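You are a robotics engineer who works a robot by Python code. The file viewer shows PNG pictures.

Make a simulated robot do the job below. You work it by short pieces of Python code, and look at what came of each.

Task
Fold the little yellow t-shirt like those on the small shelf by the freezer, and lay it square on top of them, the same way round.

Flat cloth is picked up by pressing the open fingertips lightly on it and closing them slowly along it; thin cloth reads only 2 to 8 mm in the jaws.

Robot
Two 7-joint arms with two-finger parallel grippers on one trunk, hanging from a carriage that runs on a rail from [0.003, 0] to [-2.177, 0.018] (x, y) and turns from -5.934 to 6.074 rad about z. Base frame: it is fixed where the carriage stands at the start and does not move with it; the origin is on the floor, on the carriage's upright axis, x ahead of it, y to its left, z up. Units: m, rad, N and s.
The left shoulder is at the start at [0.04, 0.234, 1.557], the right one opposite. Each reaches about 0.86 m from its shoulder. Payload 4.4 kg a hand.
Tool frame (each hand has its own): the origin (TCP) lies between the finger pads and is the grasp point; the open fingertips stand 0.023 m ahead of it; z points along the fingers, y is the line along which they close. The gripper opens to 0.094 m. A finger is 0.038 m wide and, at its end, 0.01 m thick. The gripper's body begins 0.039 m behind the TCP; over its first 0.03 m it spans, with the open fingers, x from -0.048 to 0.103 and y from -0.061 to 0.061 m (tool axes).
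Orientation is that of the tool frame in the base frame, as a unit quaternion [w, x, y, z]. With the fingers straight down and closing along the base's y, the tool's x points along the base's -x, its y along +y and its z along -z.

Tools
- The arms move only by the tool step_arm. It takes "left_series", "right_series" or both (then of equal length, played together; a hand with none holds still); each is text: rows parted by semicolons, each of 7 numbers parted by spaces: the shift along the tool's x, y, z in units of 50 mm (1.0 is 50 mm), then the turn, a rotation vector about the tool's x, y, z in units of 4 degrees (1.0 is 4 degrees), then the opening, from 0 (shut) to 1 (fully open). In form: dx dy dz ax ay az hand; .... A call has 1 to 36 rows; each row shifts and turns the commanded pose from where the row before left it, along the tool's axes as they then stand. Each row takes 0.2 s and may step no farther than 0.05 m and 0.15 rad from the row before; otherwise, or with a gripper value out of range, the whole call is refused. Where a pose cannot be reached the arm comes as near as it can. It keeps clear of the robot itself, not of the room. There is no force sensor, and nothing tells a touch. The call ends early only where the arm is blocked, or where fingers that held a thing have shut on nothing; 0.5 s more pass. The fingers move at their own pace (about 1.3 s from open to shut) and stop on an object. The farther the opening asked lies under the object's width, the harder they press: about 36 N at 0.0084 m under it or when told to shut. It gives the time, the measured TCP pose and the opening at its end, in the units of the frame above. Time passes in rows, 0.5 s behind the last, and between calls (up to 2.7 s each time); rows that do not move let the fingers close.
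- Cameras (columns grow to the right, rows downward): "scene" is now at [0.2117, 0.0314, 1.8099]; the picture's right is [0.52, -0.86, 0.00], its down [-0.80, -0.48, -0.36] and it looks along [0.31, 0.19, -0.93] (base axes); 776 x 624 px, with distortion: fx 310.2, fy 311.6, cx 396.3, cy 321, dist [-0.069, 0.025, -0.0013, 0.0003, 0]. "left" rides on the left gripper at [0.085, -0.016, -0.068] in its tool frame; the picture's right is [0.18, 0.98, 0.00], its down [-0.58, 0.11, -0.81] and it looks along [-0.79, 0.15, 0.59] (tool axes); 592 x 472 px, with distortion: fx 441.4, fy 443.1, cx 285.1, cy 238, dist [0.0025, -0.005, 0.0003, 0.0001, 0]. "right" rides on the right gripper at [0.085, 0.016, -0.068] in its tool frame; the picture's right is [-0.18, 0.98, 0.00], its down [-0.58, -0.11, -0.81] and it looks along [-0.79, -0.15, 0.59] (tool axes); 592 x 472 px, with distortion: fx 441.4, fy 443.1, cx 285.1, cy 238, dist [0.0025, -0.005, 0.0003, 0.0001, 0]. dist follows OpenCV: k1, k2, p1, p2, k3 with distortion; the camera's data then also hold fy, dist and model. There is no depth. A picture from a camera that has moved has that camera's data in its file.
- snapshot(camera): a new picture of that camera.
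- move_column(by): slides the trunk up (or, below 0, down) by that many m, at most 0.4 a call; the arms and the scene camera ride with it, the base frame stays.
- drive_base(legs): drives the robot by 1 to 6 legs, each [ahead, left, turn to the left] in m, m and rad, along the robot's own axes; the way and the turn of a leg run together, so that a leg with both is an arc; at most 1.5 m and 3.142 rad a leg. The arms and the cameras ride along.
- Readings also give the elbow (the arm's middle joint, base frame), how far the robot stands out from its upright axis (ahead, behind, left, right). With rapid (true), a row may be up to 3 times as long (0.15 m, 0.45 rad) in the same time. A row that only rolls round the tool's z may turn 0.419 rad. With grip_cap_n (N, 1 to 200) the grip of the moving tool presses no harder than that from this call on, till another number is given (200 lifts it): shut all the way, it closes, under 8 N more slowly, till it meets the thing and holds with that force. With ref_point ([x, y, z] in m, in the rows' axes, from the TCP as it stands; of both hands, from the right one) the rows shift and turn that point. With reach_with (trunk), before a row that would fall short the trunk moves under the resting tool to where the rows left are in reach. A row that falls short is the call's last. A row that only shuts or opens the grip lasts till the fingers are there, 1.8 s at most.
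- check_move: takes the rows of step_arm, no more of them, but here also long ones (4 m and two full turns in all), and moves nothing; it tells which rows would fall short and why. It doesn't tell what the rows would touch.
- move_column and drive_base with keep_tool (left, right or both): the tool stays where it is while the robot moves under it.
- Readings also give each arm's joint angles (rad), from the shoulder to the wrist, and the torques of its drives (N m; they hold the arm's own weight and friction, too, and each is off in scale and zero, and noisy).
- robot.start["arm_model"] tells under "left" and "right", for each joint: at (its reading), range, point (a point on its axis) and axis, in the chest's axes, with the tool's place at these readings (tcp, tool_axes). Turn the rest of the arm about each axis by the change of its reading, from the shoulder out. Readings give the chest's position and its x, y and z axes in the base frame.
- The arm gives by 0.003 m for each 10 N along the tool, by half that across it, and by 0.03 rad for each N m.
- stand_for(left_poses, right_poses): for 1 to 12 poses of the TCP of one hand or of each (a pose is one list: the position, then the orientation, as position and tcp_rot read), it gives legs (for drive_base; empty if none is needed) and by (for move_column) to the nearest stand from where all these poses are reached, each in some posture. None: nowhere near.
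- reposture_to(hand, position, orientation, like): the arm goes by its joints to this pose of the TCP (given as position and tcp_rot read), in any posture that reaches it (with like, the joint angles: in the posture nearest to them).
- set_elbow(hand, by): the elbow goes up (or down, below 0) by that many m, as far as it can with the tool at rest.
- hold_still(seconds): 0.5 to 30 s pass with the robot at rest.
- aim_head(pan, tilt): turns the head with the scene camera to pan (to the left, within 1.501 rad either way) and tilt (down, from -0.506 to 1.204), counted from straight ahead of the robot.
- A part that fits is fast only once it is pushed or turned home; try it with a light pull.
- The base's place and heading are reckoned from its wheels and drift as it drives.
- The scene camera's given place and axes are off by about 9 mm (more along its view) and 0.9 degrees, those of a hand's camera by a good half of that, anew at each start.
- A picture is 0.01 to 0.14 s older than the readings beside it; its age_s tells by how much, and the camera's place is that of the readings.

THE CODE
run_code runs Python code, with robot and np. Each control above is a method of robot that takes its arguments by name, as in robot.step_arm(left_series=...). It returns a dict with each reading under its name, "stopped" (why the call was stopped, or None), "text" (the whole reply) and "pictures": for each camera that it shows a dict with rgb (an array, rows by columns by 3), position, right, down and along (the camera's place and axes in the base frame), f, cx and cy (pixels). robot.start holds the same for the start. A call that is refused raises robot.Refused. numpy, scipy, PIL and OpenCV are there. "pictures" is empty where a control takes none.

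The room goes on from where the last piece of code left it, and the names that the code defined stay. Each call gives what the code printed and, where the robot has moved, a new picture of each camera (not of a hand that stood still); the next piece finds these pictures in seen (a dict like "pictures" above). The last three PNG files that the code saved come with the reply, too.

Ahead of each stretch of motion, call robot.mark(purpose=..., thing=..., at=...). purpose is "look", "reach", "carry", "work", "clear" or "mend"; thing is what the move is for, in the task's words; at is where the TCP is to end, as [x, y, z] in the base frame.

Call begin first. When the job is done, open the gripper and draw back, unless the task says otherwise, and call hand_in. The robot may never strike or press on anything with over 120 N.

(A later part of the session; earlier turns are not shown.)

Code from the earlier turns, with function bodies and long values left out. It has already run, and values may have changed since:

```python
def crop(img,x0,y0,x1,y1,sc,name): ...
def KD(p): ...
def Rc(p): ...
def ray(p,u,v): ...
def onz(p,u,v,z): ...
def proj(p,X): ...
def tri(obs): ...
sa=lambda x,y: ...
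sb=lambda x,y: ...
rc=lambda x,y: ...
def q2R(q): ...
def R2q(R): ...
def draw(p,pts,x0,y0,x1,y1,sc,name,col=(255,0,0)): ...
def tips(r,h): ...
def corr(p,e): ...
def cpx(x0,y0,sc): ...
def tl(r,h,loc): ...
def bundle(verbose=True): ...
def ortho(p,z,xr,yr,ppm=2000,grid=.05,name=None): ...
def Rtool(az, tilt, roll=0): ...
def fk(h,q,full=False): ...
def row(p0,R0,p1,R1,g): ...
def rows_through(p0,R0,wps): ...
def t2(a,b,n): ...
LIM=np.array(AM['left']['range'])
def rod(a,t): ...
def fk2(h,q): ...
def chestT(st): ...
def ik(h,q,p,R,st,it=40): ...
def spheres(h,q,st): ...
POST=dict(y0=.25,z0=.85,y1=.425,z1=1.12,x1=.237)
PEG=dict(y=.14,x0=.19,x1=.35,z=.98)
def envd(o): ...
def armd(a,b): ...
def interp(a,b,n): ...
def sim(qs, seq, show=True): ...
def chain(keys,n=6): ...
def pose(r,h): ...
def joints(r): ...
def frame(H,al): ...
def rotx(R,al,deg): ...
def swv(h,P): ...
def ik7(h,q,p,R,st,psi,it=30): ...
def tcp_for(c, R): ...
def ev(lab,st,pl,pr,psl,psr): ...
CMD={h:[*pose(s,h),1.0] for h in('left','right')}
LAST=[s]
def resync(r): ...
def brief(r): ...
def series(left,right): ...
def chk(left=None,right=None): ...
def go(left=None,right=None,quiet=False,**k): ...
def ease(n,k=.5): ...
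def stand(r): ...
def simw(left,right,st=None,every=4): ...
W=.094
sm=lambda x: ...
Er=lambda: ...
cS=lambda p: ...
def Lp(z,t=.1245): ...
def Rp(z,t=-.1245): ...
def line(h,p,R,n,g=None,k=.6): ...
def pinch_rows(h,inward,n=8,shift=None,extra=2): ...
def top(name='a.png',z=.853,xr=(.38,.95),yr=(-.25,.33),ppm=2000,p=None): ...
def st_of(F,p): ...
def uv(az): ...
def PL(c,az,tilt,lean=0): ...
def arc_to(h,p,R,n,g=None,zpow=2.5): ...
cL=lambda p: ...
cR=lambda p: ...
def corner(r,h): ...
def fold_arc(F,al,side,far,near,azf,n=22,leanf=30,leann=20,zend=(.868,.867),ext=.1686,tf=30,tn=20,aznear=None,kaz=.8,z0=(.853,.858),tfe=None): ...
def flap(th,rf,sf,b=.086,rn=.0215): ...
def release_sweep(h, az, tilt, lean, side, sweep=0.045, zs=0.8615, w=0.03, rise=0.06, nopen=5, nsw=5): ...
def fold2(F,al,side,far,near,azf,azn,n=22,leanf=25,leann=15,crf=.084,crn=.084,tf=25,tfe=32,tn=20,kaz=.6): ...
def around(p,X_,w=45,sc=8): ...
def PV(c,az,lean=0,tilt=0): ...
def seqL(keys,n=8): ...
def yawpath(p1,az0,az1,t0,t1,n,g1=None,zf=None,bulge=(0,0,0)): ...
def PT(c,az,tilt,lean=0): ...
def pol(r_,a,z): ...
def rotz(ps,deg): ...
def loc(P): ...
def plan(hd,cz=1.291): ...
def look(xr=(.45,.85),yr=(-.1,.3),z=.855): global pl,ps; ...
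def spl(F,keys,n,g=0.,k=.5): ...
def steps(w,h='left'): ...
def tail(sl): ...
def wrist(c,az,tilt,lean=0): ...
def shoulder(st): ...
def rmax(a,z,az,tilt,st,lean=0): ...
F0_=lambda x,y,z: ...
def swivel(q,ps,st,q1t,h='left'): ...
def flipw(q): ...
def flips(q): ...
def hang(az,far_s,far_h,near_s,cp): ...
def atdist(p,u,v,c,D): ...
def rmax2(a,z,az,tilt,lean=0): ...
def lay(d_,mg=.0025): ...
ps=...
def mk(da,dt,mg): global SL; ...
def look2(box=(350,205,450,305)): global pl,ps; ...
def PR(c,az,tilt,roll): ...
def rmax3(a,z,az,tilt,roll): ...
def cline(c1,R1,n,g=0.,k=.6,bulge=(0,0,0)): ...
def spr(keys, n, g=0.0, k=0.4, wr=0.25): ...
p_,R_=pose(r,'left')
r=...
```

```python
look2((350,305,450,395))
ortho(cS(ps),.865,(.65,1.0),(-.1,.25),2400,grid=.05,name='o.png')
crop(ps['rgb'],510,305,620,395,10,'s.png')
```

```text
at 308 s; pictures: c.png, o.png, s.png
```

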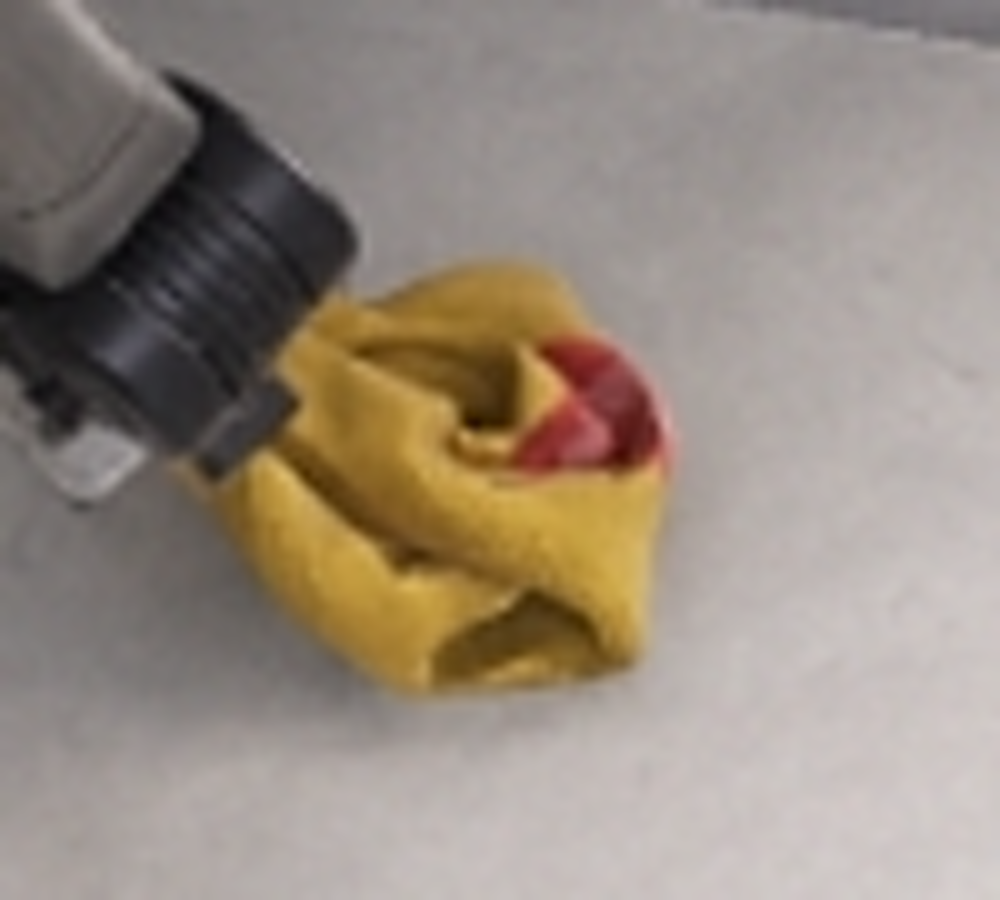

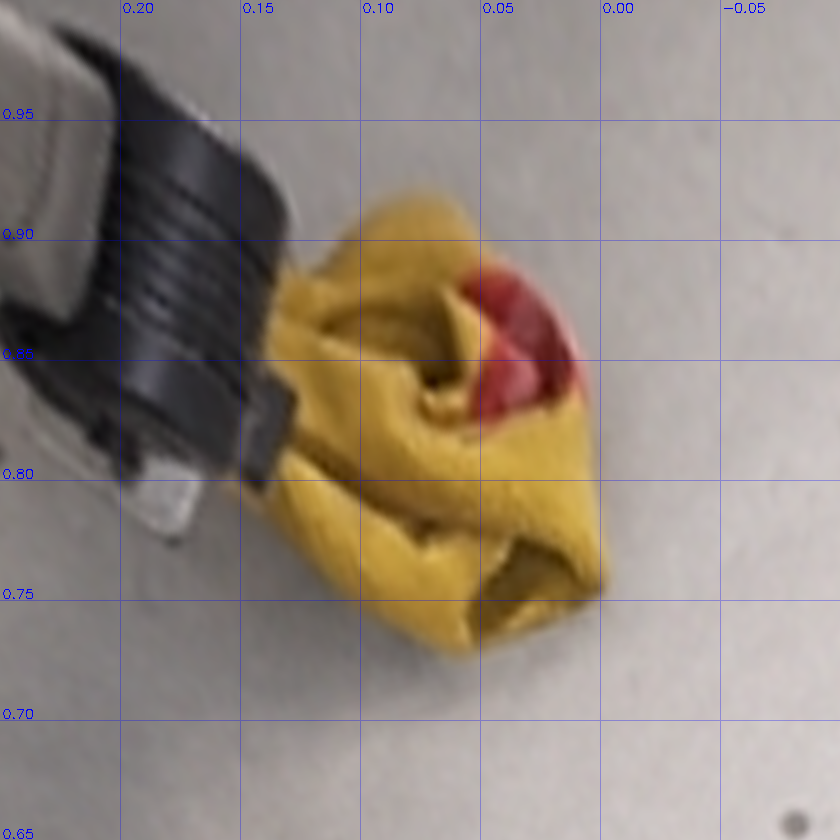

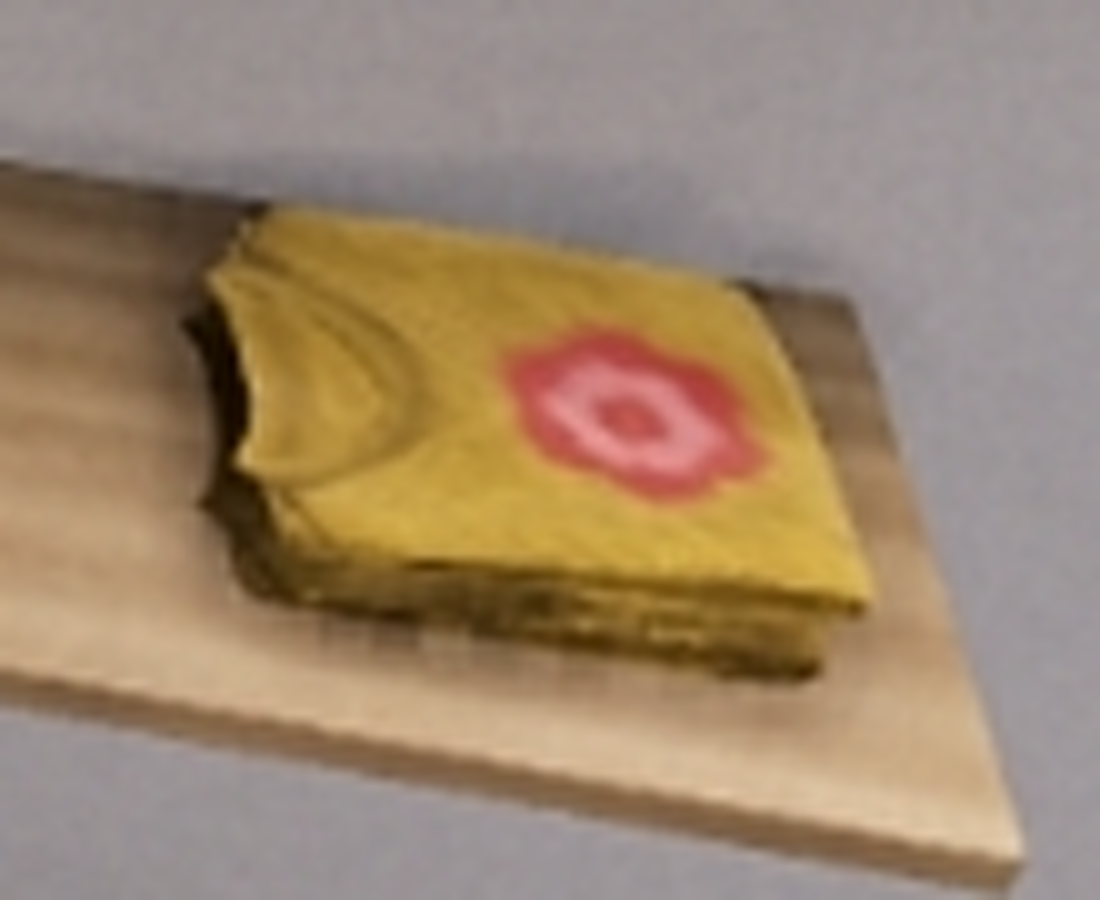

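```python
c0=corner(r,'left');print(c0)
R0=CMD['left'][1];zt=R0[:,2];az0=np.degrees(np.arctan2(zt[1],zt[0]));t0=np.degrees(np.arccos(-zt[2]));Rr_=Rtool(az0,t0,180).T@R0;ro0=np.degrees(np.arctan2(Rr_[1,0],Rr_[0,0]));print(az0,t0,ro0)
for end in [(60,30,-10),(75,25,0),(50,25,-20),(70,30,-15)]:
    keys=[(*c0,az0,t0,ro0),(.70,.16,.89,(az0+end[0])/2,(t0+end[1])/2,(ro0+end[2])/2),(.56,.13,.875,*end)]
    Lw=spr(keys,14);print(end,steps(Lw));chk(Lw);q=simw(Lw,None,every=6)
```

```text
[0.7934 0.1531 0.8965]
29.98650529367414 41.36371772449914 -32.90747031736141
(60, 30, -10) (np.float64(0.0199), 0.036)
check: every row is in reach
0       err 0.000 0.000 arms 0.345 L lid 0.081 R table 0.260 elb [0.56 0.21 1.33] [-0.35 -0.46  1.18] [ 0.5  1.9 -1.7  1.7 -2.5  0.8  3. ] [ 1.3  0.8 -1.4  2.   1.1 -1.4 -2.2]
6       err 0.000 0.000 arms 0.345 L lid 0.083 R table 0.260 elb [0.55 0.23 1.34] [-0.35 -0.46  1.18] [ 0.7  1.9 -1.8  2.  -2.4  1.   3. ] [ 1.3  0.8 -1.4  2.   1.1 -1.4 -2.2]
12      err 0.000 0.000 arms 0.345 L lid 0.077 R table 0.260 elb [0.52 0.29 1.29] [-0.35 -0.46  1.18] [ 1.3  2.  -2.2  2.2 -2.4  1.3  3. ] [ 1.3  0.8 -1.4  2.   1.1 -1.4 -2.2]
13      err 0.000 0.000 arms 0.345 L lid 0.076 R table 0.260 elb [0.51 0.3  1.28] [-0.35 -0.46  1.18] [ 1.3  2.  -2.3  2.3 -2.4  1.3  3. ] [ 1.3  0.8 -1.4  2.   1.1 -1.4 -2.2]
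worst [0.0001 0.    ] [0.3447 0.0762 0.2598]
(75, 25, 0) (np.float64(0.0197), 0.052)
check: every row is in reach
0       err 0.000 0.000 arms 0.345 L lid 0.081 R table 0.260 elb [0.57 0.2  1.33] [-0.35 -0.46  1.18] [ 0.5  1.9 -1.6  1.7 -2.4  0.8  3. ] [ 1.3  0.8 -1.4  2.   1.1 -1.4 -2.2]
6       err 0.000 0.000 arms 0.345 L lid 0.087 R table 0.260 elb [0.56 0.21 1.35] [-0.35 -0.46  1.18] [ 0.5  1.9 -1.6  1.9 -2.2  0.9  2.9] [ 1.3  0.8 -1.4  2.   1.1 -1.4 -2.2]
12      err 0.000 0.000 arms 0.345 L lid 0.082 R table 0.260 elb [0.53 0.27 1.32] [-0.35 -0.46  1.18] [ 1.   2.  -2.   2.2 -2.2  1.1  3. ] [ 1.3  0.8 -1.4  2.   1.1 -1.4 -2.2]
13      err 0.000 0.000 arms 0.345 L lid 0.081 R table 0.260 elb [0.53 0.28 1.31] [-0.35 -0.46  1.18] [ 1.1  2.  -2.1  2.2 -2.2  1.1  3. ] [ 1.3  0.8 -1.4  2.   1.1 -1.4 -2.2]
worst [0.0002 0.    ] [0.3447 0.0812 0.2598]
(50, 25, -20) (np.float64(0.02), 0.034)
check: every row is in reach
0       err 0.000 0.000 arms 0.345 L lid 0.081 R table 0.260 elb [0.56 0.21 1.33] [-0.35 -0.46  1.18] [ 0.6  1.9 -1.7  1.7 -2.5  0.8  3. ] [ 1.3  0.8 -1.4  2.   1.1 -1.4 -2.2]
6       err 0.000 0.000 arms 0.345 L lid 0.083 R table 0.260 elb [0.54 0.25 1.34] [-0.35 -0.46  1.18] [ 0.8  2.  -1.9  2.  -2.4  0.9  3. ] [ 1.3  0.8 -1.4  2.   1.1 -1.4 -2.2]
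12      err 0.000 0.000 arms 0.345 L wall 0.070 R table 0.260 elb [0.5 0.3 1.3] [-0.35 -0.46  1.18] [ 1.2  2.1 -2.2  2.2 -2.4  1.1  3. ] [ 1.3  0.8 -1.4  2.   1.1 -1.4 -2.2]
13      err 0.000 0.000 arms 0.345 L wall 0.064 R table 0.260 elb [0.5  0.31 1.29] [-0.35 -0.46  1.18] [ 1.3  2.1 -2.2  2.3 -2.5  1.2  3. ] [ 1.3  0.8 -1.4  2.   1.1 -1.4 -2.2]
worst [0.0002 0.    ] [0.3447 0.0644 0.2598]
(70, 30, -15) (np.float64(0.0201), 0.05)
check: every row is in reach
0       err 0.000 0.000 arms 0.345 L lid 0.080 R table 0.260 elb [0.56 0.21 1.33] [-0.35 -0.46  1.18] [ 0.6  1.9 -1.7  1.7 -2.4  0.8  3. ] [ 1.3  0.8 -1.4  2.   1.1 -1.4 -2.2]
6       err 0.000 0.000 arms 0.345 L lid 0.082 R table 0.260 elb [0.54 0.26 1.32] [-0.35 -0.46  1.18] [ 1.   2.  -1.9  2.  -2.3  1.1  3. ] [ 1.3  0.8 -1.4  2.   1.1 -1.4 -2.2]
12      err 0.000 0.000 arms 0.345 L wall 0.046 R table 0.260 elb [0.47 0.33 1.23] [-0.35 -0.46  1.18] [ 1.6  2.2 -2.4  2.2 -2.3  1.5  3. ] [ 1.3  0.8 -1.4  2.   1.1 -1.4 -2.2]
13      err 0.000 0.000 arms 0.345 L wall 0.041 R table 0.260 elb [0.47 0.33 1.21] [-0.35 -0.46  1.18] [ 1.7  2.2 -2.4  2.2 -2.4  1.6  3. ] [ 1.3  0.8 -1.4  2.   1.1 -1.4 -2.2]
worst [0.0001 0.    ] [0.3447 0.0415 0.2598]
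at 308 s; pictures: scene
```

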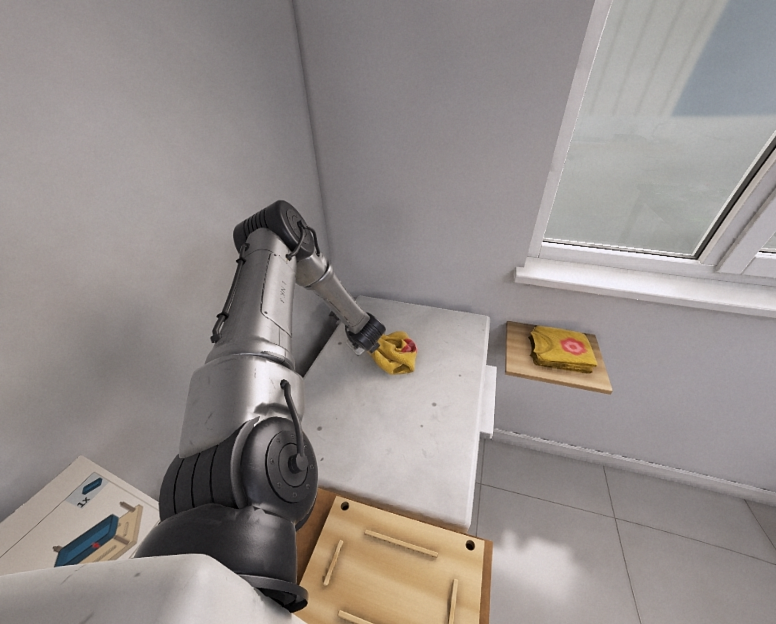

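```python
end=(75,28,0)
keys=[(*c0,az0,t0,ro0),(.70,.16,.888,(az0+end[0])/2,(t0+end[1])/2,(ro0+end[2])/2),(.585,.135,.872,*end)]
Lw=spr(keys,12)
cE=np.array(keys[-1][:3]);out=uv(165);rel=[]
w=.03
for i in range(1,5):
    f=i/4;c=cE+out*(w/2)*np.clip((i-1)/3,0,1);c[2]=cE[2]+(.864-cE[2])*f
    rel.append((*PR(c,*end),min(1,f*1.25)*w/W))
for i in range(1,5): rel.append((*PR(c+out*.04*i/4,*end),w/W))
c=c+out*.04
for dz_,dd in((.015,.005),(.045,.008),(.085,.009),(.12,.009)): rel.append((*PR(c+out*dd+[0,0,dz_],*end),.042/W))
Lw=Lw+rel
print(steps(Lw));t=chk(Lw);q=simw(Lw,None,every=4)
```

```text
(np.float64(0.04), 0.055)
check: every row is in reach
0       err 0.000 0.000 arms 0.345 L lid 0.081 R table 0.260 elb [0.56 0.21 1.33] [-0.35 -0.46  1.18] [ 0.5  1.9 -1.6  1.7 -2.4  0.8  3. ] [ 1.3  0.8 -1.4  2.   1.1 -1.4 -2.2]
4       err 0.000 0.000 arms 0.345 L lid 0.084 R table 0.260 elb [0.56 0.21 1.34] [-0.35 -0.46  1.18] [ 0.5  1.9 -1.6  1.9 -2.2  0.9  2.9] [ 1.3  0.8 -1.4  2.   1.1 -1.4 -2.2]
8       err 0.000 0.000 arms 0.345 L lid 0.081 R table 0.260 elb [0.56 0.22 1.34] [-0.35 -0.46  1.18] [ 0.6  1.9 -1.7  2.  -2.1  1.   3. ] [ 1.3  0.8 -1.4  2.   1.1 -1.4 -2.2]
12      err 0.000 0.000 arms 0.345 L lid 0.075 R table 0.260 elb [0.54 0.25 1.31] [-0.35 -0.46  1.18] [ 1.   1.9 -2.   2.1 -2.1  1.1  3. ] [ 1.3  0.8 -1.4  2.   1.1 -1.4 -2.2]
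16      err 0.000 0.000 arms 0.345 L lid 0.069 R table 0.260 elb [0.52 0.28 1.29] [-0.35 -0.46  1.18] [ 1.2  2.  -2.2  2.2 -2.2  1.2  3. ] [ 1.3  0.8 -1.4  2.   1.1 -1.4 -2.2]
20      err 0.000 0.000 arms 0.345 L wall 0.059 R table 0.260 elb [0.49 0.32 1.28] [-0.35 -0.46  1.18] [ 1.3  2.1 -2.3  2.3 -2.3  1.3  3. ] [ 1.3  0.8 -1.4  2.   1.1 -1.4 -2.2]
23      err 0.000 0.000 arms 0.345 L wall 0.021 R table 0.260 elb [0.43 0.35 1.33] [-0.35 -0.46  1.18] [ 1.2  2.3 -1.9  2.5 -2.1  1.5  2.8] [ 1.3  0.8 -1.4  2.   1.1 -1.4 -2.2]
worst [0.0002 0.    ] [0.3447 0.021  0.2598]
at 308 s; pictures: scene
```

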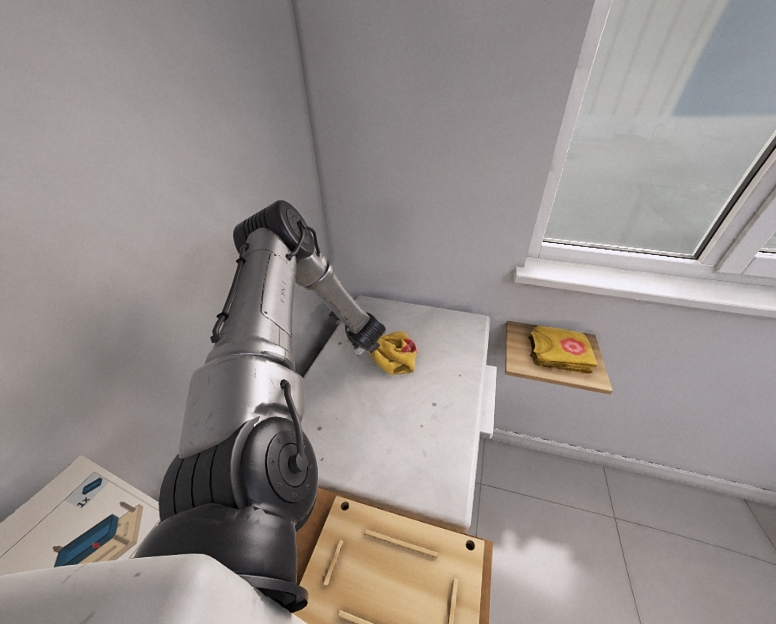

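```python
end=(75,28,0)
keys=[(*c0,az0,t0,ro0),(.705,.148,.888,(az0+end[0])/2,(t0+end[1])/2,(ro0+end[2])/2),(.59,.115,.872,*end)]
Lw=spr(keys,12)
robot.mark(purpose='mend',thing='little yellow t-shirt',at=[float(x) for x in Lw[-1][0]])
r=go(Lw)
look2((320,320,440,440))
```

```text
t 310.8 stopped None base [0.0014, -0.002, -1.224] chest [-0.0001, -0.0001, 1.261]
left [0.5912 0.1201 0.9018] dev mm [-0.3 -0.7  0.6] deg 0.28 w 0.0034 elb [0.554, 0.231, 1.314] 
   q [0.826, 1.887, -1.833, 2.112, -2.086, 1.119, 3.007] tau [-0.86, 9.48, 5.95, 1.12, 0.05, 0.53, -0.03]
right [ 0.0044 -0.5412  1.027 ] dev mm [-0.1  0.1  0. ] deg 0.00 w 0.0426 elb [-0.352, -0.455, 1.183] 
   q [1.272, 0.813, -1.44, 2.023, 1.061, -1.372, -2.171] tau [19.95, 4.03, 7.31, 1.55, -0.69, 0.04, 0.21]
at 311 s; pictures: scene, left, l.png, c.png
```

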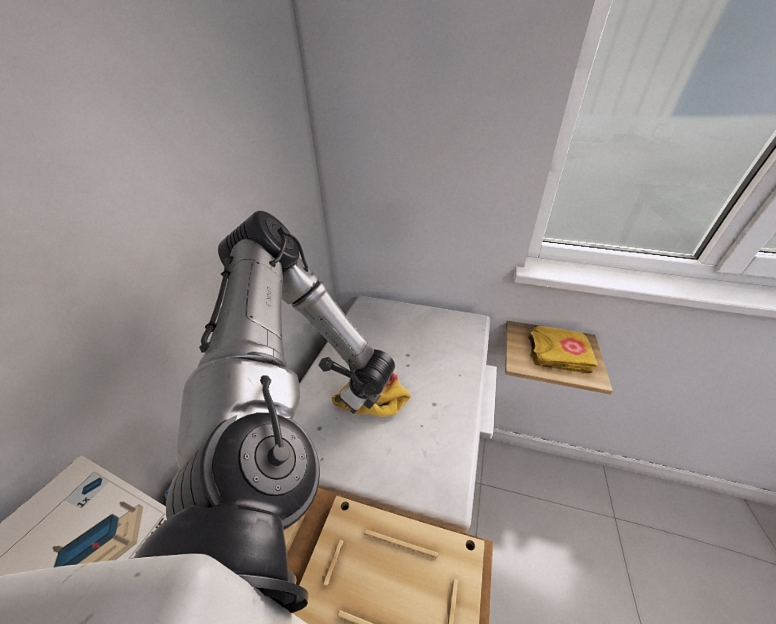

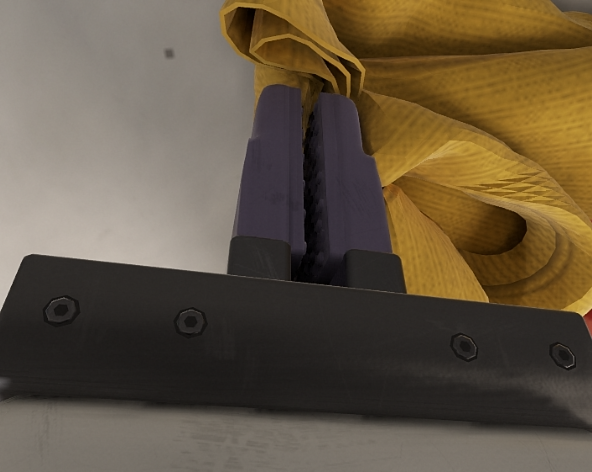

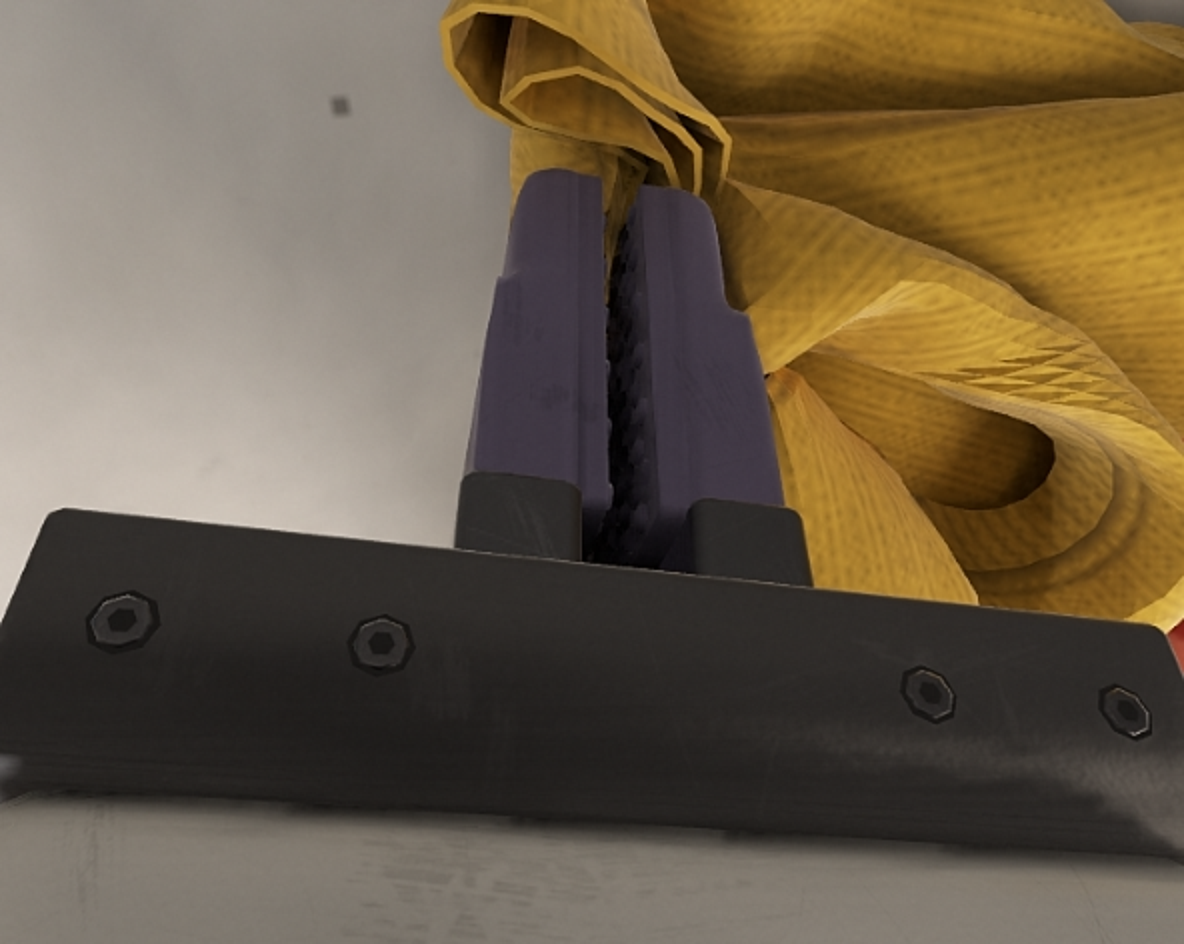

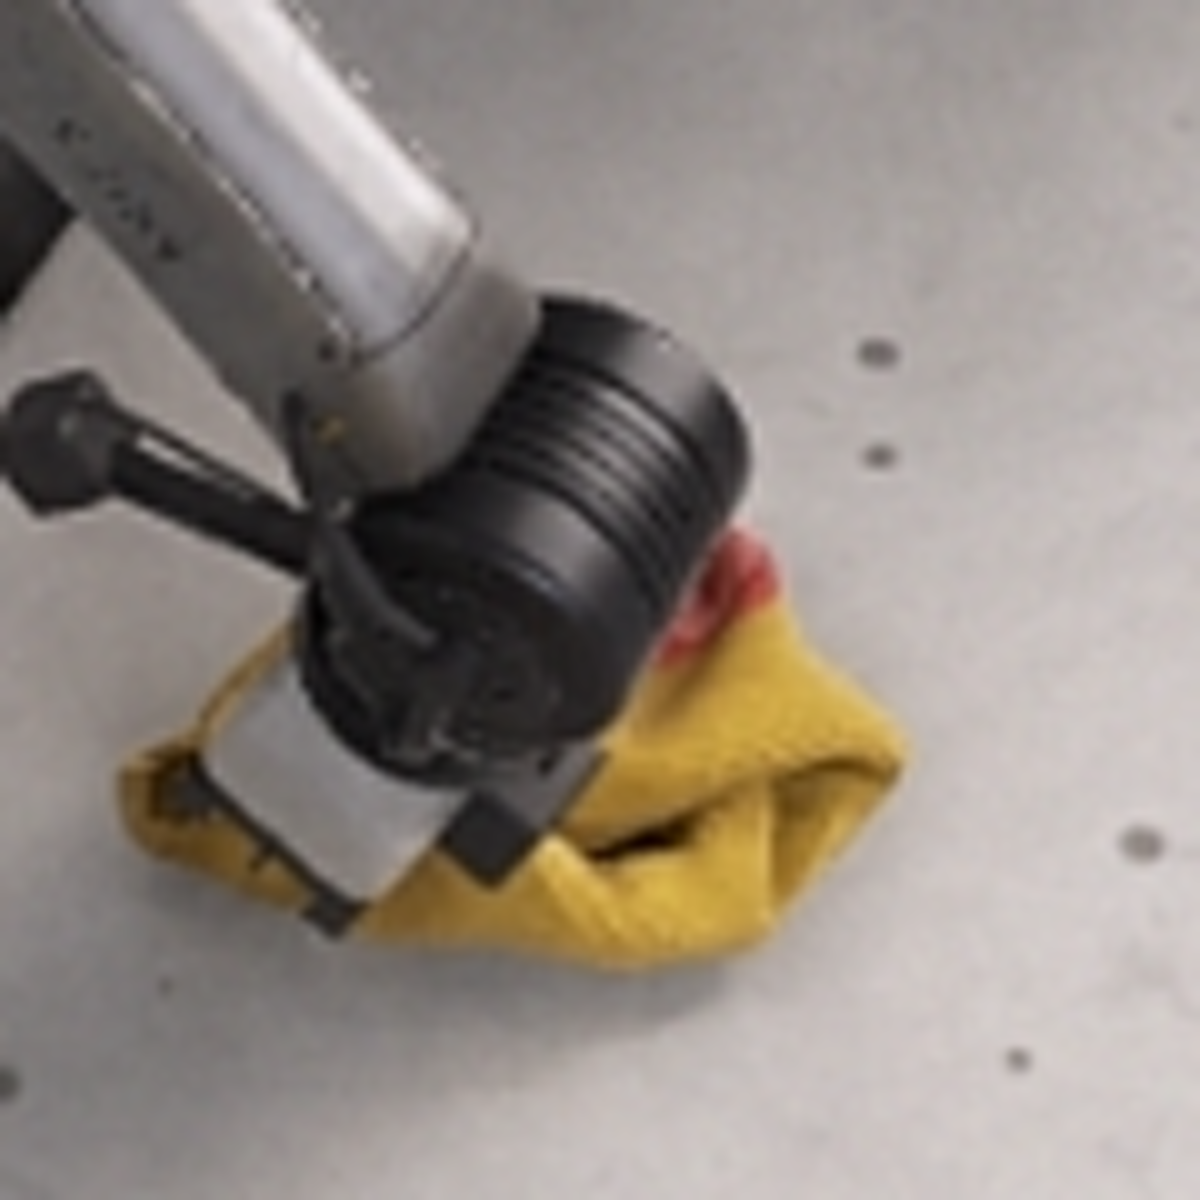

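```python
cE=np.array(keys[-1][:3]);out=uv(165);rel=[]
w=.03
for i in range(1,5):
    f=i/4;c=cE+out*(w/2)*np.clip((i-1)/3,0,1);c[2]=cE[2]+(.864-cE[2])*f
    rel.append((*PR(c,*end),min(1,f*1.25)*w/W))
for i in range(1,4): rel.append((*PR(c+out*.033*i/3,*end),w/W))
c=c+out*.033
up=spr([(*c,*end),(c[0]-.004,c[1],.905,73,29,0),(.57,.08,.98,62,33,0),(.62,0.0,1.04,45,36,0)],9,g=.042/W)
Lw=rel+up
print(steps(Lw));t=chk(Lw);q=simw(Lw,None,every=3)
if 'every row' in t:
    robot.mark(purpose='clear',thing='little yellow t-shirt',at=[float(x) for x in Lw[-1][0]])
    r=go(Lw);look2((320,330,440,440))
```

```text
(np.float64(0.0359), 0.082)
check: every row is in reach
0       err 0.000 0.000 arms 0.345 L lid 0.075 R table 0.260 elb [0.55 0.24 1.3 ] [-0.35 -0.46  1.18] [ 1.   1.9 -1.9  2.1 -2.1  1.2  3. ] [ 1.3  0.8 -1.4  2.   1.1 -1.4 -2.2]
3       err 0.000 0.000 arms 0.345 L lid 0.069 R table 0.260 elb [0.54 0.26 1.29] [-0.35 -0.46  1.18] [ 1.2  1.9 -2.1  2.1 -2.2  1.2  3. ] [ 1.3  0.8 -1.4  2.   1.1 -1.4 -2.2]
6       err 0.000 0.000 arms 0.345 L lid 0.069 R table 0.260 elb [0.51 0.29 1.26] [-0.35 -0.46  1.18] [ 1.4  2.  -2.3  2.2 -2.3  1.3  3. ] [ 1.3  0.8 -1.4  2.   1.1 -1.4 -2.2]
9       err 0.000 0.000 arms 0.345 L wall 0.059 R table 0.260 elb [0.49 0.32 1.29] [-0.35 -0.46  1.18] [ 1.3  2.1 -2.1  2.4 -2.2  1.5  2.8] [ 1.3  0.8 -1.4  2.   1.1 -1.4 -2.2]
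12      err 0.000 0.000 arms 0.345 L wall 0.088 R table 0.260 elb [0.52 0.29 1.28] [-0.35 -0.46  1.18] [ 1.3  2.  -1.8  2.4 -2.1  1.7  2.6] [ 1.3  0.8 -1.4  2.   1.1 -1.4 -2.2]
15      err 0.000 0.000 arms 0.345 L wall 0.123 R table 0.260 elb [0.55 0.25 1.28] [-0.35 -0.46  1.18] [ 1.4  1.9 -1.6  2.3 -2.1  1.8  2.4] [ 1.3  0.8 -1.4  2.   1.1 -1.4 -2.2]
worst [0.0001 0.    ] [0.3447 0.059  0.2596]
t 317.7 stopped None base [0.0015, -0.0019, -1.224] chest [-0.0, -0.0001, 1.2602]
left [0.6218 0.001  1.0711] dev mm [ 0.5 -0.3  1.3] deg 0.23 w 0.0426 elb [0.546, 0.25, 1.286] 
   q [1.297, 1.908, -1.566, 2.307, -2.08, 1.801, 2.431] tau [2.27, 3.78, 9.5, 0.9, -0.31, 0.54, -0.01]
right [ 0.0046 -0.5413  1.0273] dev mm [0.1 0.  0.3] deg 0.10 w 0.0426 elb [-0.352, -0.455, 1.182] 
   q [1.274, 0.813, -1.438, 2.023, 1.063, -1.374, -2.171] tau [19.58, 3.67, 7.24, 0.98, -0.75, 0.08, 0.18]
at 318 s; pictures: scene, left, l.png, c.png
```

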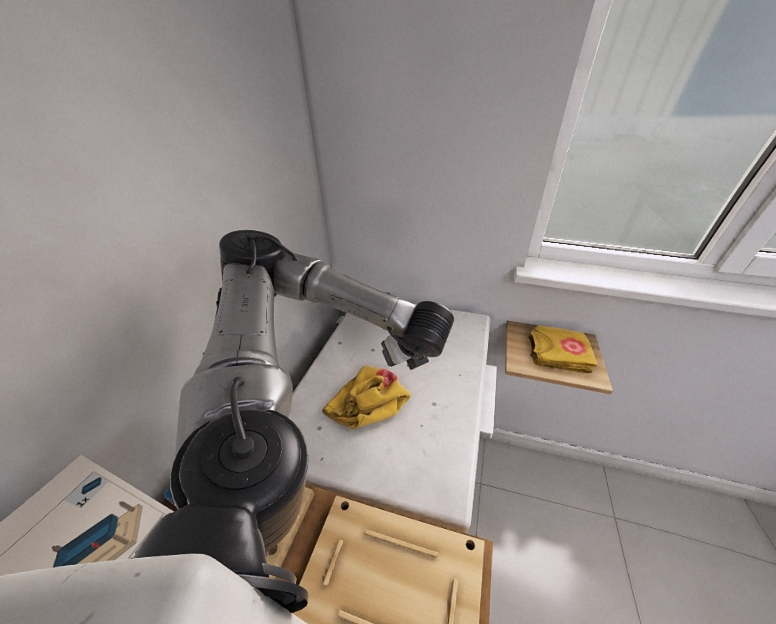

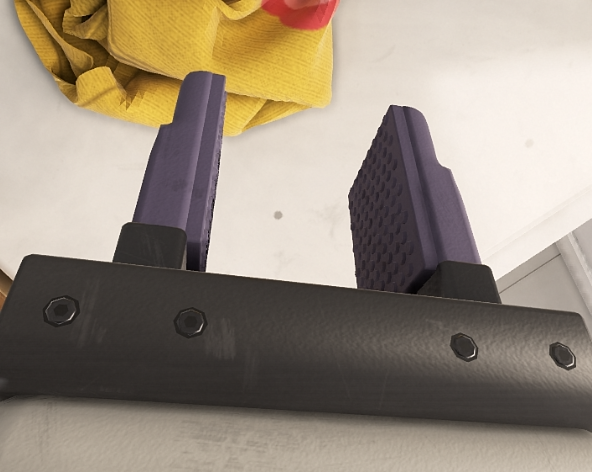

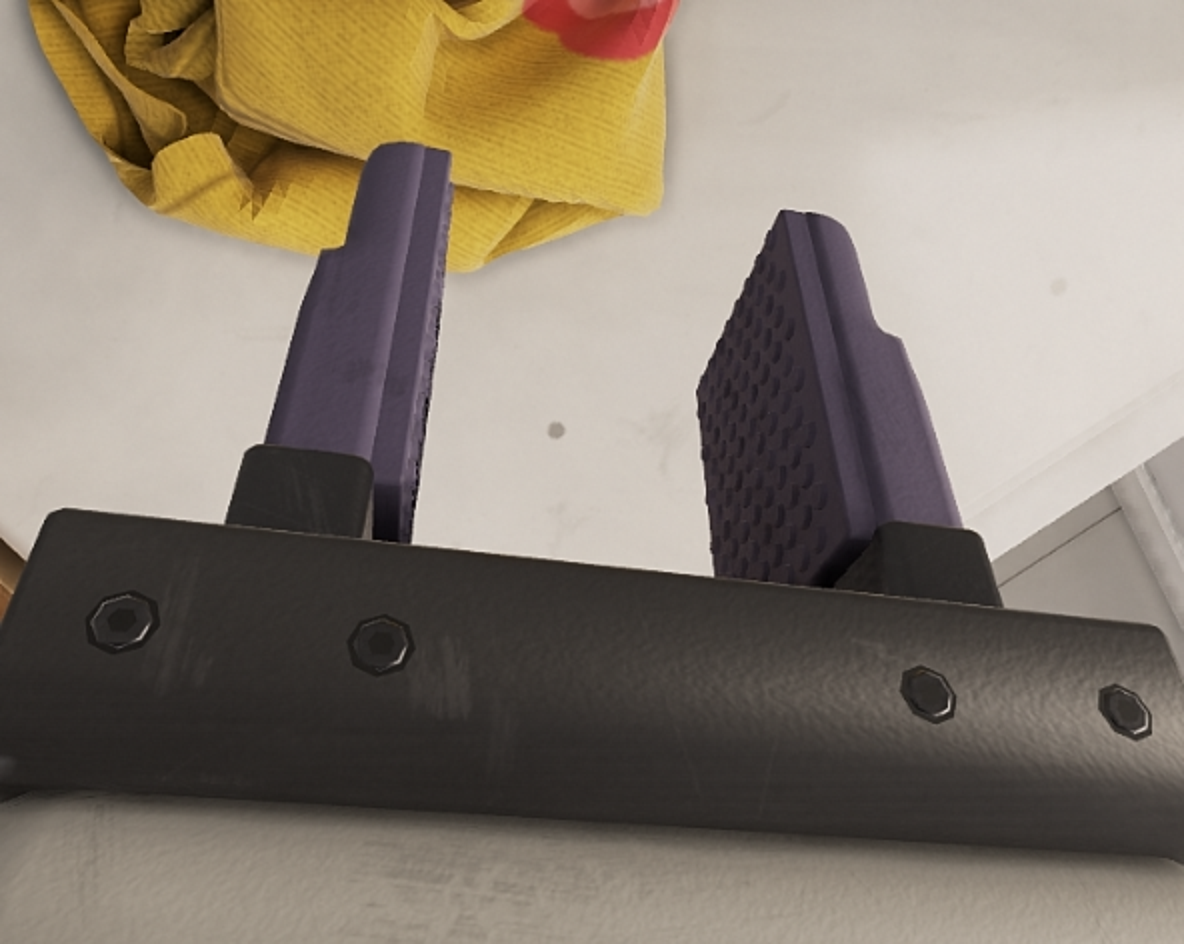

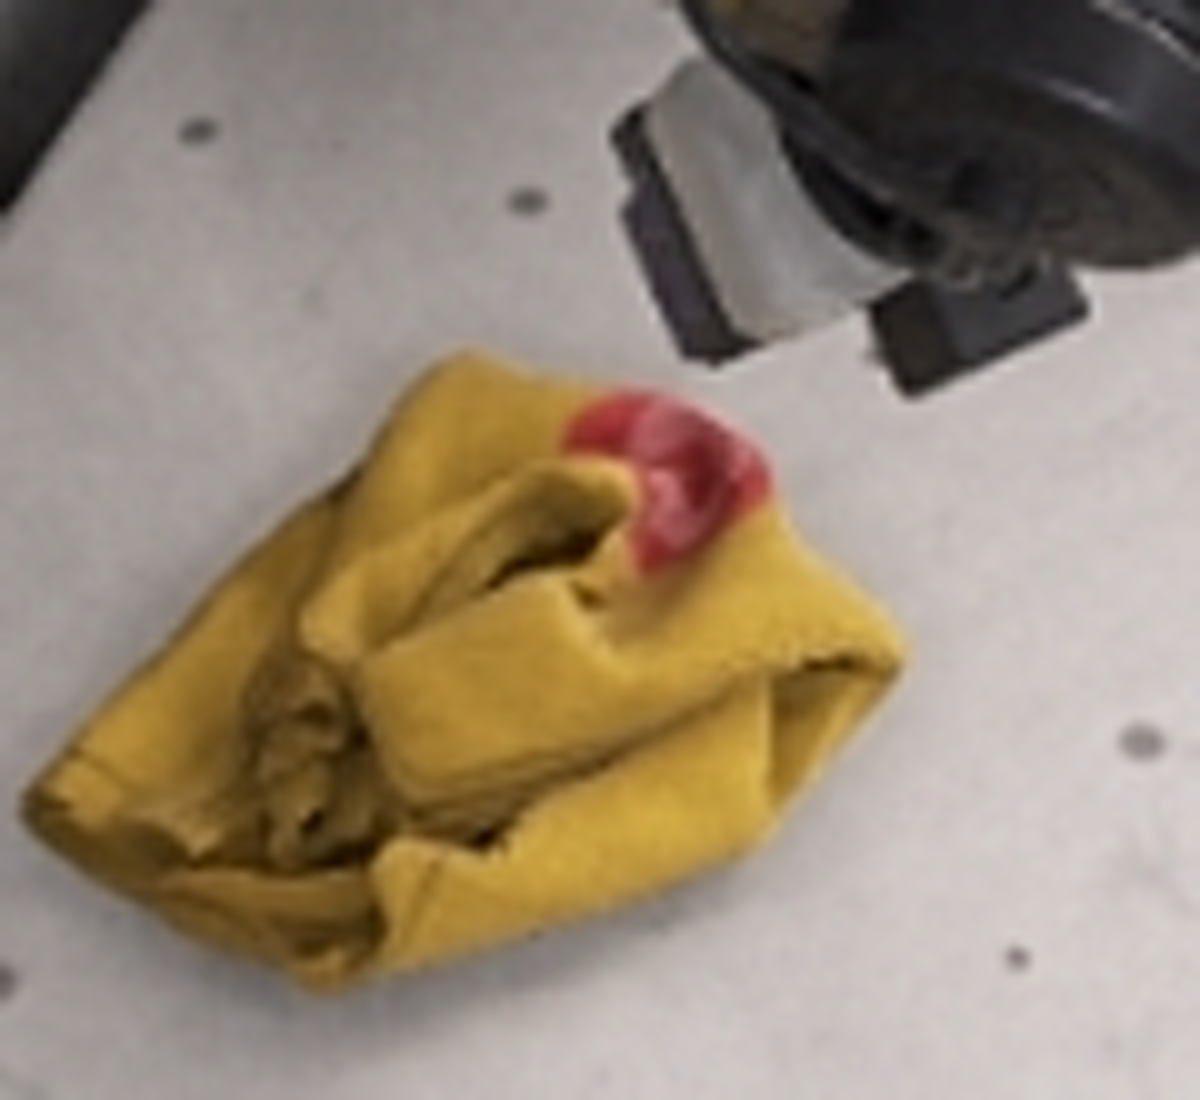

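```python
import linecache,re
ks=[k for k in linecache.cache if not k.endswith('.py')]
print(len(ks),ks[:3],ks[-3:])
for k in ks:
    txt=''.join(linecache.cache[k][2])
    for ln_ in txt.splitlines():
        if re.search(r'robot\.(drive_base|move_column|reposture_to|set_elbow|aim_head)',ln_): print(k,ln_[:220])
```

```text
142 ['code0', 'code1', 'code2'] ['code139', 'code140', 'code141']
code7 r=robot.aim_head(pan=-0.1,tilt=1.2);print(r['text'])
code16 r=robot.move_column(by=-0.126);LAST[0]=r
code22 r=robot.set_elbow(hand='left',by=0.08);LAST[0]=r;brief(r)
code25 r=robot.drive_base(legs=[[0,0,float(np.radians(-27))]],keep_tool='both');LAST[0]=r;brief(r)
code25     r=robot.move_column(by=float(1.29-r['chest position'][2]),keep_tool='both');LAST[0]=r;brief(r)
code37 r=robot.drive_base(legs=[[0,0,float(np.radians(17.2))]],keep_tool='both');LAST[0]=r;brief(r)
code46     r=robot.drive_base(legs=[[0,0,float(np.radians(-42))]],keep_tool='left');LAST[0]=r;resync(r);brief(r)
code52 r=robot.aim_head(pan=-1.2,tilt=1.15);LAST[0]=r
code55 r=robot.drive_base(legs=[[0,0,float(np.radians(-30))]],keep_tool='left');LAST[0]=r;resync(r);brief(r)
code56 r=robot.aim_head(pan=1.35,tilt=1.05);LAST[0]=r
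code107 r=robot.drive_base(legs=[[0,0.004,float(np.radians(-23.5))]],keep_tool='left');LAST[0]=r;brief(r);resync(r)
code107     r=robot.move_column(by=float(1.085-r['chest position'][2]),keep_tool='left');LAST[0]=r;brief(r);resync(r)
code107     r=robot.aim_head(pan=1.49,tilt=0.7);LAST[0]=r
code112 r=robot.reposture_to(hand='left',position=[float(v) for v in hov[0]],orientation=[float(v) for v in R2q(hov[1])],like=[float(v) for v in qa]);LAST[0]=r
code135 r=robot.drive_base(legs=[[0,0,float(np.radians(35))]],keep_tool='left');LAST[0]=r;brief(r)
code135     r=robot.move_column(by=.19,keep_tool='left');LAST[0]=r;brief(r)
at 318 s; pictures: none, as the robot has not moved
```

```python
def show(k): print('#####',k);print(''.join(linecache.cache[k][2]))
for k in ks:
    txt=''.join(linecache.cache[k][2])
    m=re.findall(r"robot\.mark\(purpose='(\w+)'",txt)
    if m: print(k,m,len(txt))
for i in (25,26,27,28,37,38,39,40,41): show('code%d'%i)
```

```text
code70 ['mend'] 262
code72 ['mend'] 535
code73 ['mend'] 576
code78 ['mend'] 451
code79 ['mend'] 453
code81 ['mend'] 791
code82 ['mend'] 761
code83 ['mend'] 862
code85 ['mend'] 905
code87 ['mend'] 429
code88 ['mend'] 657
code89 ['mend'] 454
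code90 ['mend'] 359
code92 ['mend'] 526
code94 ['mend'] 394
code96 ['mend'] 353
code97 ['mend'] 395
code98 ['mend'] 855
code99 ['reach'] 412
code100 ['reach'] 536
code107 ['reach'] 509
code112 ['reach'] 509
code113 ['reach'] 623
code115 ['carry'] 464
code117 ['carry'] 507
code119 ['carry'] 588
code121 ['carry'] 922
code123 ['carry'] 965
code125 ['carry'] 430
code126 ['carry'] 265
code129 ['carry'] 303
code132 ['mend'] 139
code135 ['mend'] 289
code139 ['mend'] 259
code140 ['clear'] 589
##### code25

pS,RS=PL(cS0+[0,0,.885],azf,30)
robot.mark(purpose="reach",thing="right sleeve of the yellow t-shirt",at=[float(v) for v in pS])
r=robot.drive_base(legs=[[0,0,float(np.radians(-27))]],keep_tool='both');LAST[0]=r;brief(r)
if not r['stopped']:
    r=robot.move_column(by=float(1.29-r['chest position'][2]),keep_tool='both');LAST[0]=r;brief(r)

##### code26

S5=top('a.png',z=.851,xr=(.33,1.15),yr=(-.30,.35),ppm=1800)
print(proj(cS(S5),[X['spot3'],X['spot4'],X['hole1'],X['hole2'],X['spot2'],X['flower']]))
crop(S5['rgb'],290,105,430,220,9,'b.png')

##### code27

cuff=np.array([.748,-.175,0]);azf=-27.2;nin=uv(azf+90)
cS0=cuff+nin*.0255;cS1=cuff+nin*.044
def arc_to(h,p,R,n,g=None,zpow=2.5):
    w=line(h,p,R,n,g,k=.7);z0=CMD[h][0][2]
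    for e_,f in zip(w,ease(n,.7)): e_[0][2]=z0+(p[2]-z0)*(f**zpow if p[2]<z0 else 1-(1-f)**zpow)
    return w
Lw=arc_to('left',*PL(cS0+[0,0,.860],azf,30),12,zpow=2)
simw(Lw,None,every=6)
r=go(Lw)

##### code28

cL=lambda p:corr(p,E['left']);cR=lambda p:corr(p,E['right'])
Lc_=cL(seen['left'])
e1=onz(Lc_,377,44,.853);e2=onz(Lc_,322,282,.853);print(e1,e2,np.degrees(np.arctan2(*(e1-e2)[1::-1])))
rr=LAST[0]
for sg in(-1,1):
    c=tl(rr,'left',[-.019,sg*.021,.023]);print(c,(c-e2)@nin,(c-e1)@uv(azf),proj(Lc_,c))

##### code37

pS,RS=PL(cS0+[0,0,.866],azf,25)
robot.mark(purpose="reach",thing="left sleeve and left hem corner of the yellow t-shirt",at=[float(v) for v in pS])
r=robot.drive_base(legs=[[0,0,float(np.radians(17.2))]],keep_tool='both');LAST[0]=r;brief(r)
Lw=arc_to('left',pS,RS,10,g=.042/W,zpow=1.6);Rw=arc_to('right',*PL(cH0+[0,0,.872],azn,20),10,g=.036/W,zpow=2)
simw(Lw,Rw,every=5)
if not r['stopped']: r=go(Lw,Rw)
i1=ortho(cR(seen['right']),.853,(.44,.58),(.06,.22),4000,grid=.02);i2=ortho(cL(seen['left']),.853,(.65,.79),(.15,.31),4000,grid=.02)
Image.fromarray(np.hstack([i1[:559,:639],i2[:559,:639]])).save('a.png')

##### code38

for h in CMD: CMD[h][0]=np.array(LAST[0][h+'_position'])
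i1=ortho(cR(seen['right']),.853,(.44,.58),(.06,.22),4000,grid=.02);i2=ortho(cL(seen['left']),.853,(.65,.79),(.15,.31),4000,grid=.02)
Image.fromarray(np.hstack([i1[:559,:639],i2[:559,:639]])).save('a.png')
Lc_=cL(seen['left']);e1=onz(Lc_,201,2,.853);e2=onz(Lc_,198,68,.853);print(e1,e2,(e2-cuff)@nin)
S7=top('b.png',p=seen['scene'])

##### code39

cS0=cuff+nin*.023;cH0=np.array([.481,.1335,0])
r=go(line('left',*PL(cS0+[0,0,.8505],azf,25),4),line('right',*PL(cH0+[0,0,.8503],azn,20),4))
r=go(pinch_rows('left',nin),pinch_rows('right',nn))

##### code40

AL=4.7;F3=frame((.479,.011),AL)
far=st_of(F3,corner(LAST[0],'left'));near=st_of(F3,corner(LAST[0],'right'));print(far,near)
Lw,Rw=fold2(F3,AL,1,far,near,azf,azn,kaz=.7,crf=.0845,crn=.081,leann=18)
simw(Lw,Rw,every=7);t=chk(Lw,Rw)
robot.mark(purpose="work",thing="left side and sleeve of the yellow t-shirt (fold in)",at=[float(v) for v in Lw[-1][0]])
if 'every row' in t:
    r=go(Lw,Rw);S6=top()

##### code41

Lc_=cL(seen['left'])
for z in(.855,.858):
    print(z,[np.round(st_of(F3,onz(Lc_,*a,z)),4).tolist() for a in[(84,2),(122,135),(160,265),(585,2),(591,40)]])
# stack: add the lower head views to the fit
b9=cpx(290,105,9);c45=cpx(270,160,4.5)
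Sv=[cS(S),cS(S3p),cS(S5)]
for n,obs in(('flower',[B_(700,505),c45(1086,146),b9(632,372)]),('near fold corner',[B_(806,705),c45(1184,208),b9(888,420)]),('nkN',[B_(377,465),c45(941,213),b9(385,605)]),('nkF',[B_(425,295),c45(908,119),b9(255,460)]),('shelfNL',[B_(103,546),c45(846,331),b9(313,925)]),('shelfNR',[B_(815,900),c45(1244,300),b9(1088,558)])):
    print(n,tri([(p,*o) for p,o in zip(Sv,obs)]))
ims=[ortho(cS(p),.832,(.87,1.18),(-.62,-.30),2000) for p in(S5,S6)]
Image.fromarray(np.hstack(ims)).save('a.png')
at 318 s; pictures: none, as the robot has not moved
```

```python
def campose(p,R,h='left'):
    cy=-.016 if h=='left' else .016;sg=1 if h=='left' else -1
    return p+R@np.array([.085,cy,-.068]),R@np.array([sg*.18,.98,0]),R@np.array([-.58,sg*.11,-.81]),R@np.array([-.79,sg*.15,.59])
def pxof(p,R,X,h='left'):
    o,a,b,c=campose(p,R,h);d=np.atleast_2d(X)-o;return np.c_[285+441*(d@a)/(d@c),238+443*(d@b)/(d@c)].round()
Sg=cS(ps);f_=cpx(320,330,10)
cor=np.array([onz(Sg,*f_(*u),z) for u,z in(((25,805),.86),((335,995),.855),((770,830),.86),((905,650),.865),((465,355),.875))]);print(cor.round(3))
pv,Rv=PR((.535,.075,1.10),15,48,0)
print(pxof(pv,Rv,cor))
rng=np.random.default_rng(0);sols=[]
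for i in range(150):
    q,e=ik('left',rng.uniform(LIM[:,0],LIM[:,1]),pv,Rv,(-12,1.27),it=80)
    if e<1e-3:
        sp=spheres('left',q,(-12,1.27));mg=np.minimum(q-LIM[:,0],LIM[:,1]-q).min()
        sols.append((round(mg,2),q.round(2),sp[5,:3].round(2),round(min(envd(sp).values()),3)))
sols.sort(key=lambda s:-s[0])
for s_ in sols[:25]: print(s_)
```

```text
[[ 0.564  0.198  0.86 ]
 [ 0.537  0.101  0.855]
 [ 0.608  0.007  0.86 ]
 [ 0.67  -0.014  0.865]
 [ 0.732  0.134  0.875]]
[[113.  99.]
 [216. 179.]
 [347. 143.]
 [398.  85.]
 [266. -77.]]
(np.float64(0.31), array([ 1.91,  0.61, -2.06,  2.21,  0.88, -1.59, -1.  ]), array([0.43, 0.34, 1.36]), np.float64(0.03))
(np.float64(0.31), array([ 1.79,  0.65, -1.93,  2.21,  0.83, -1.68, -1.08]), array([0.43, 0.36, 1.33]), np.float64(0.018))
(np.float64(0.31), array([ 2.02,  0.55, -2.2 ,  2.21,  0.92, -1.49, -0.92]), array([0.42, 0.33, 1.4 ]), np.float64(0.048))
(np.float64(0.28), array([ 1.71,  0.67, -1.83,  2.21,  0.8 , -1.73, -1.13]), array([0.43, 0.36, 1.31]), np.float64(0.013))
(np.float64(0.27), array([ 1.7 ,  0.67, -1.83,  2.21, -2.35,  1.74,  2.01]), array([0.43, 0.36, 1.3 ]), np.float64(0.013))
(np.float64(0.26), array([ 1.69,  0.68, -1.82,  2.21, -2.35,  1.74,  2.  ]), array([0.43, 0.36, 1.3 ]), np.float64(0.012))
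(np.float64(0.25), array([ 2.11,  0.49, -2.31,  2.21,  0.95, -1.4 , -0.86]), array([0.42, 0.31, 1.43]), np.float64(0.066))
(np.float64(0.25), array([ 1.67,  0.68, -1.79,  2.21, -2.36,  1.76,  1.98]), array([0.43, 0.36, 1.29]), np.float64(0.011))
(np.float64(0.22), array([ 1.62,  0.69, -1.74,  2.21, -2.38,  1.79,  1.95]), array([0.43, 0.37, 1.28]), np.float64(0.009))
(np.float64(0.21), array([ 2.14,  0.46, -2.36,  2.21,  0.97, -1.36, -0.83]), array([0.41, 0.3 , 1.44]), np.float64(0.074))
(np.float64(0.2), array([ 1.59,  0.69, -1.7 ,  2.21, -2.4 ,  1.8 ,  1.94]), array([0.43, 0.37, 1.27]), np.float64(0.008))
(np.float64(0.18), array([ 1.55,  0.7 , -1.65,  2.21, -2.42,  1.83,  1.91]), array([0.43, 0.37, 1.26]), np.float64(0.007))
(np.float64(0.16), array([ 1.51,  0.7 , -1.61,  2.21,  0.7 , -1.85, -1.26]), array([0.43, 0.37, 1.25]), np.float64(0.006))
(np.float64(0.16), array([ 2.18,  0.42, -2.4 ,  2.21,  0.98, -1.32, -0.8 ]), array([0.41, 0.29, 1.45]), np.float64(0.085))
(np.float64(0.15), array([ 1.5 ,  0.7 , -1.59,  2.21, -2.44,  1.86,  1.87]), array([0.43, 0.37, 1.25]), np.float64(0.006))
(np.float64(0.12), array([ 1.45,  0.7 , -1.53,  2.21, -2.47,  1.89,  1.83]), array([0.43, 0.37, 1.23]), np.float64(0.006))
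(np.float64(0.09), array([ 2.23,  0.37, -2.47,  2.21,  1.  , -1.25, -0.75]), array([0.4 , 0.27, 1.47]), np.float64(0.102))
(np.float64(0.07), array([ 1.36,  0.69, -1.43,  2.21, -2.52,  1.93,  1.77]), array([0.43, 0.37, 1.21]), np.float64(0.007))
(np.float64(0.07), array([ 1.35,  0.69, -1.42,  2.21,  0.62, -1.94, -1.38]), array([0.43, 0.37, 1.21]), np.float64(0.007))
(np.float64(0.07), array([ 2.25,  0.35, -2.49,  2.21, -2.14,  1.23,  2.41]), array([0.4 , 0.27, 1.47]), np.float64(0.107))
(np.float64(0.06), array([ 0.45, -0.26, -0.18,  2.21, -0.68, -1.87, -2.95]), array([0.25, 0.08, 0.96]), np.float64(-0.01))
(np.float64(0.06), array([ 0.44, -0.34, -0.13,  2.21,  2.41,  1.81,  0.12]), array([0.23, 0.06, 0.97]), np.float64(0.003))
(np.float64(0.06), array([ 2.26,  0.34, -2.51,  2.21, -2.14,  1.21,  2.42]), array([0.4 , 0.26, 1.48]), np.float64(0.112))
(np.float64(0.05), array([ 1.31,  0.68, -1.38,  2.21, -2.55,  1.96,  1.73]), array([0.43, 0.37, 1.2 ]), np.float64(0.008))
(np.float64(0.05), array([ 1.32,  0.69, -1.38,  2.21, -2.55,  1.95,  1.74]), array([0.43, 0.37, 1.2 ]), np.float64(0.008))
at 318 s; pictures: none, as the robot has not moved
```

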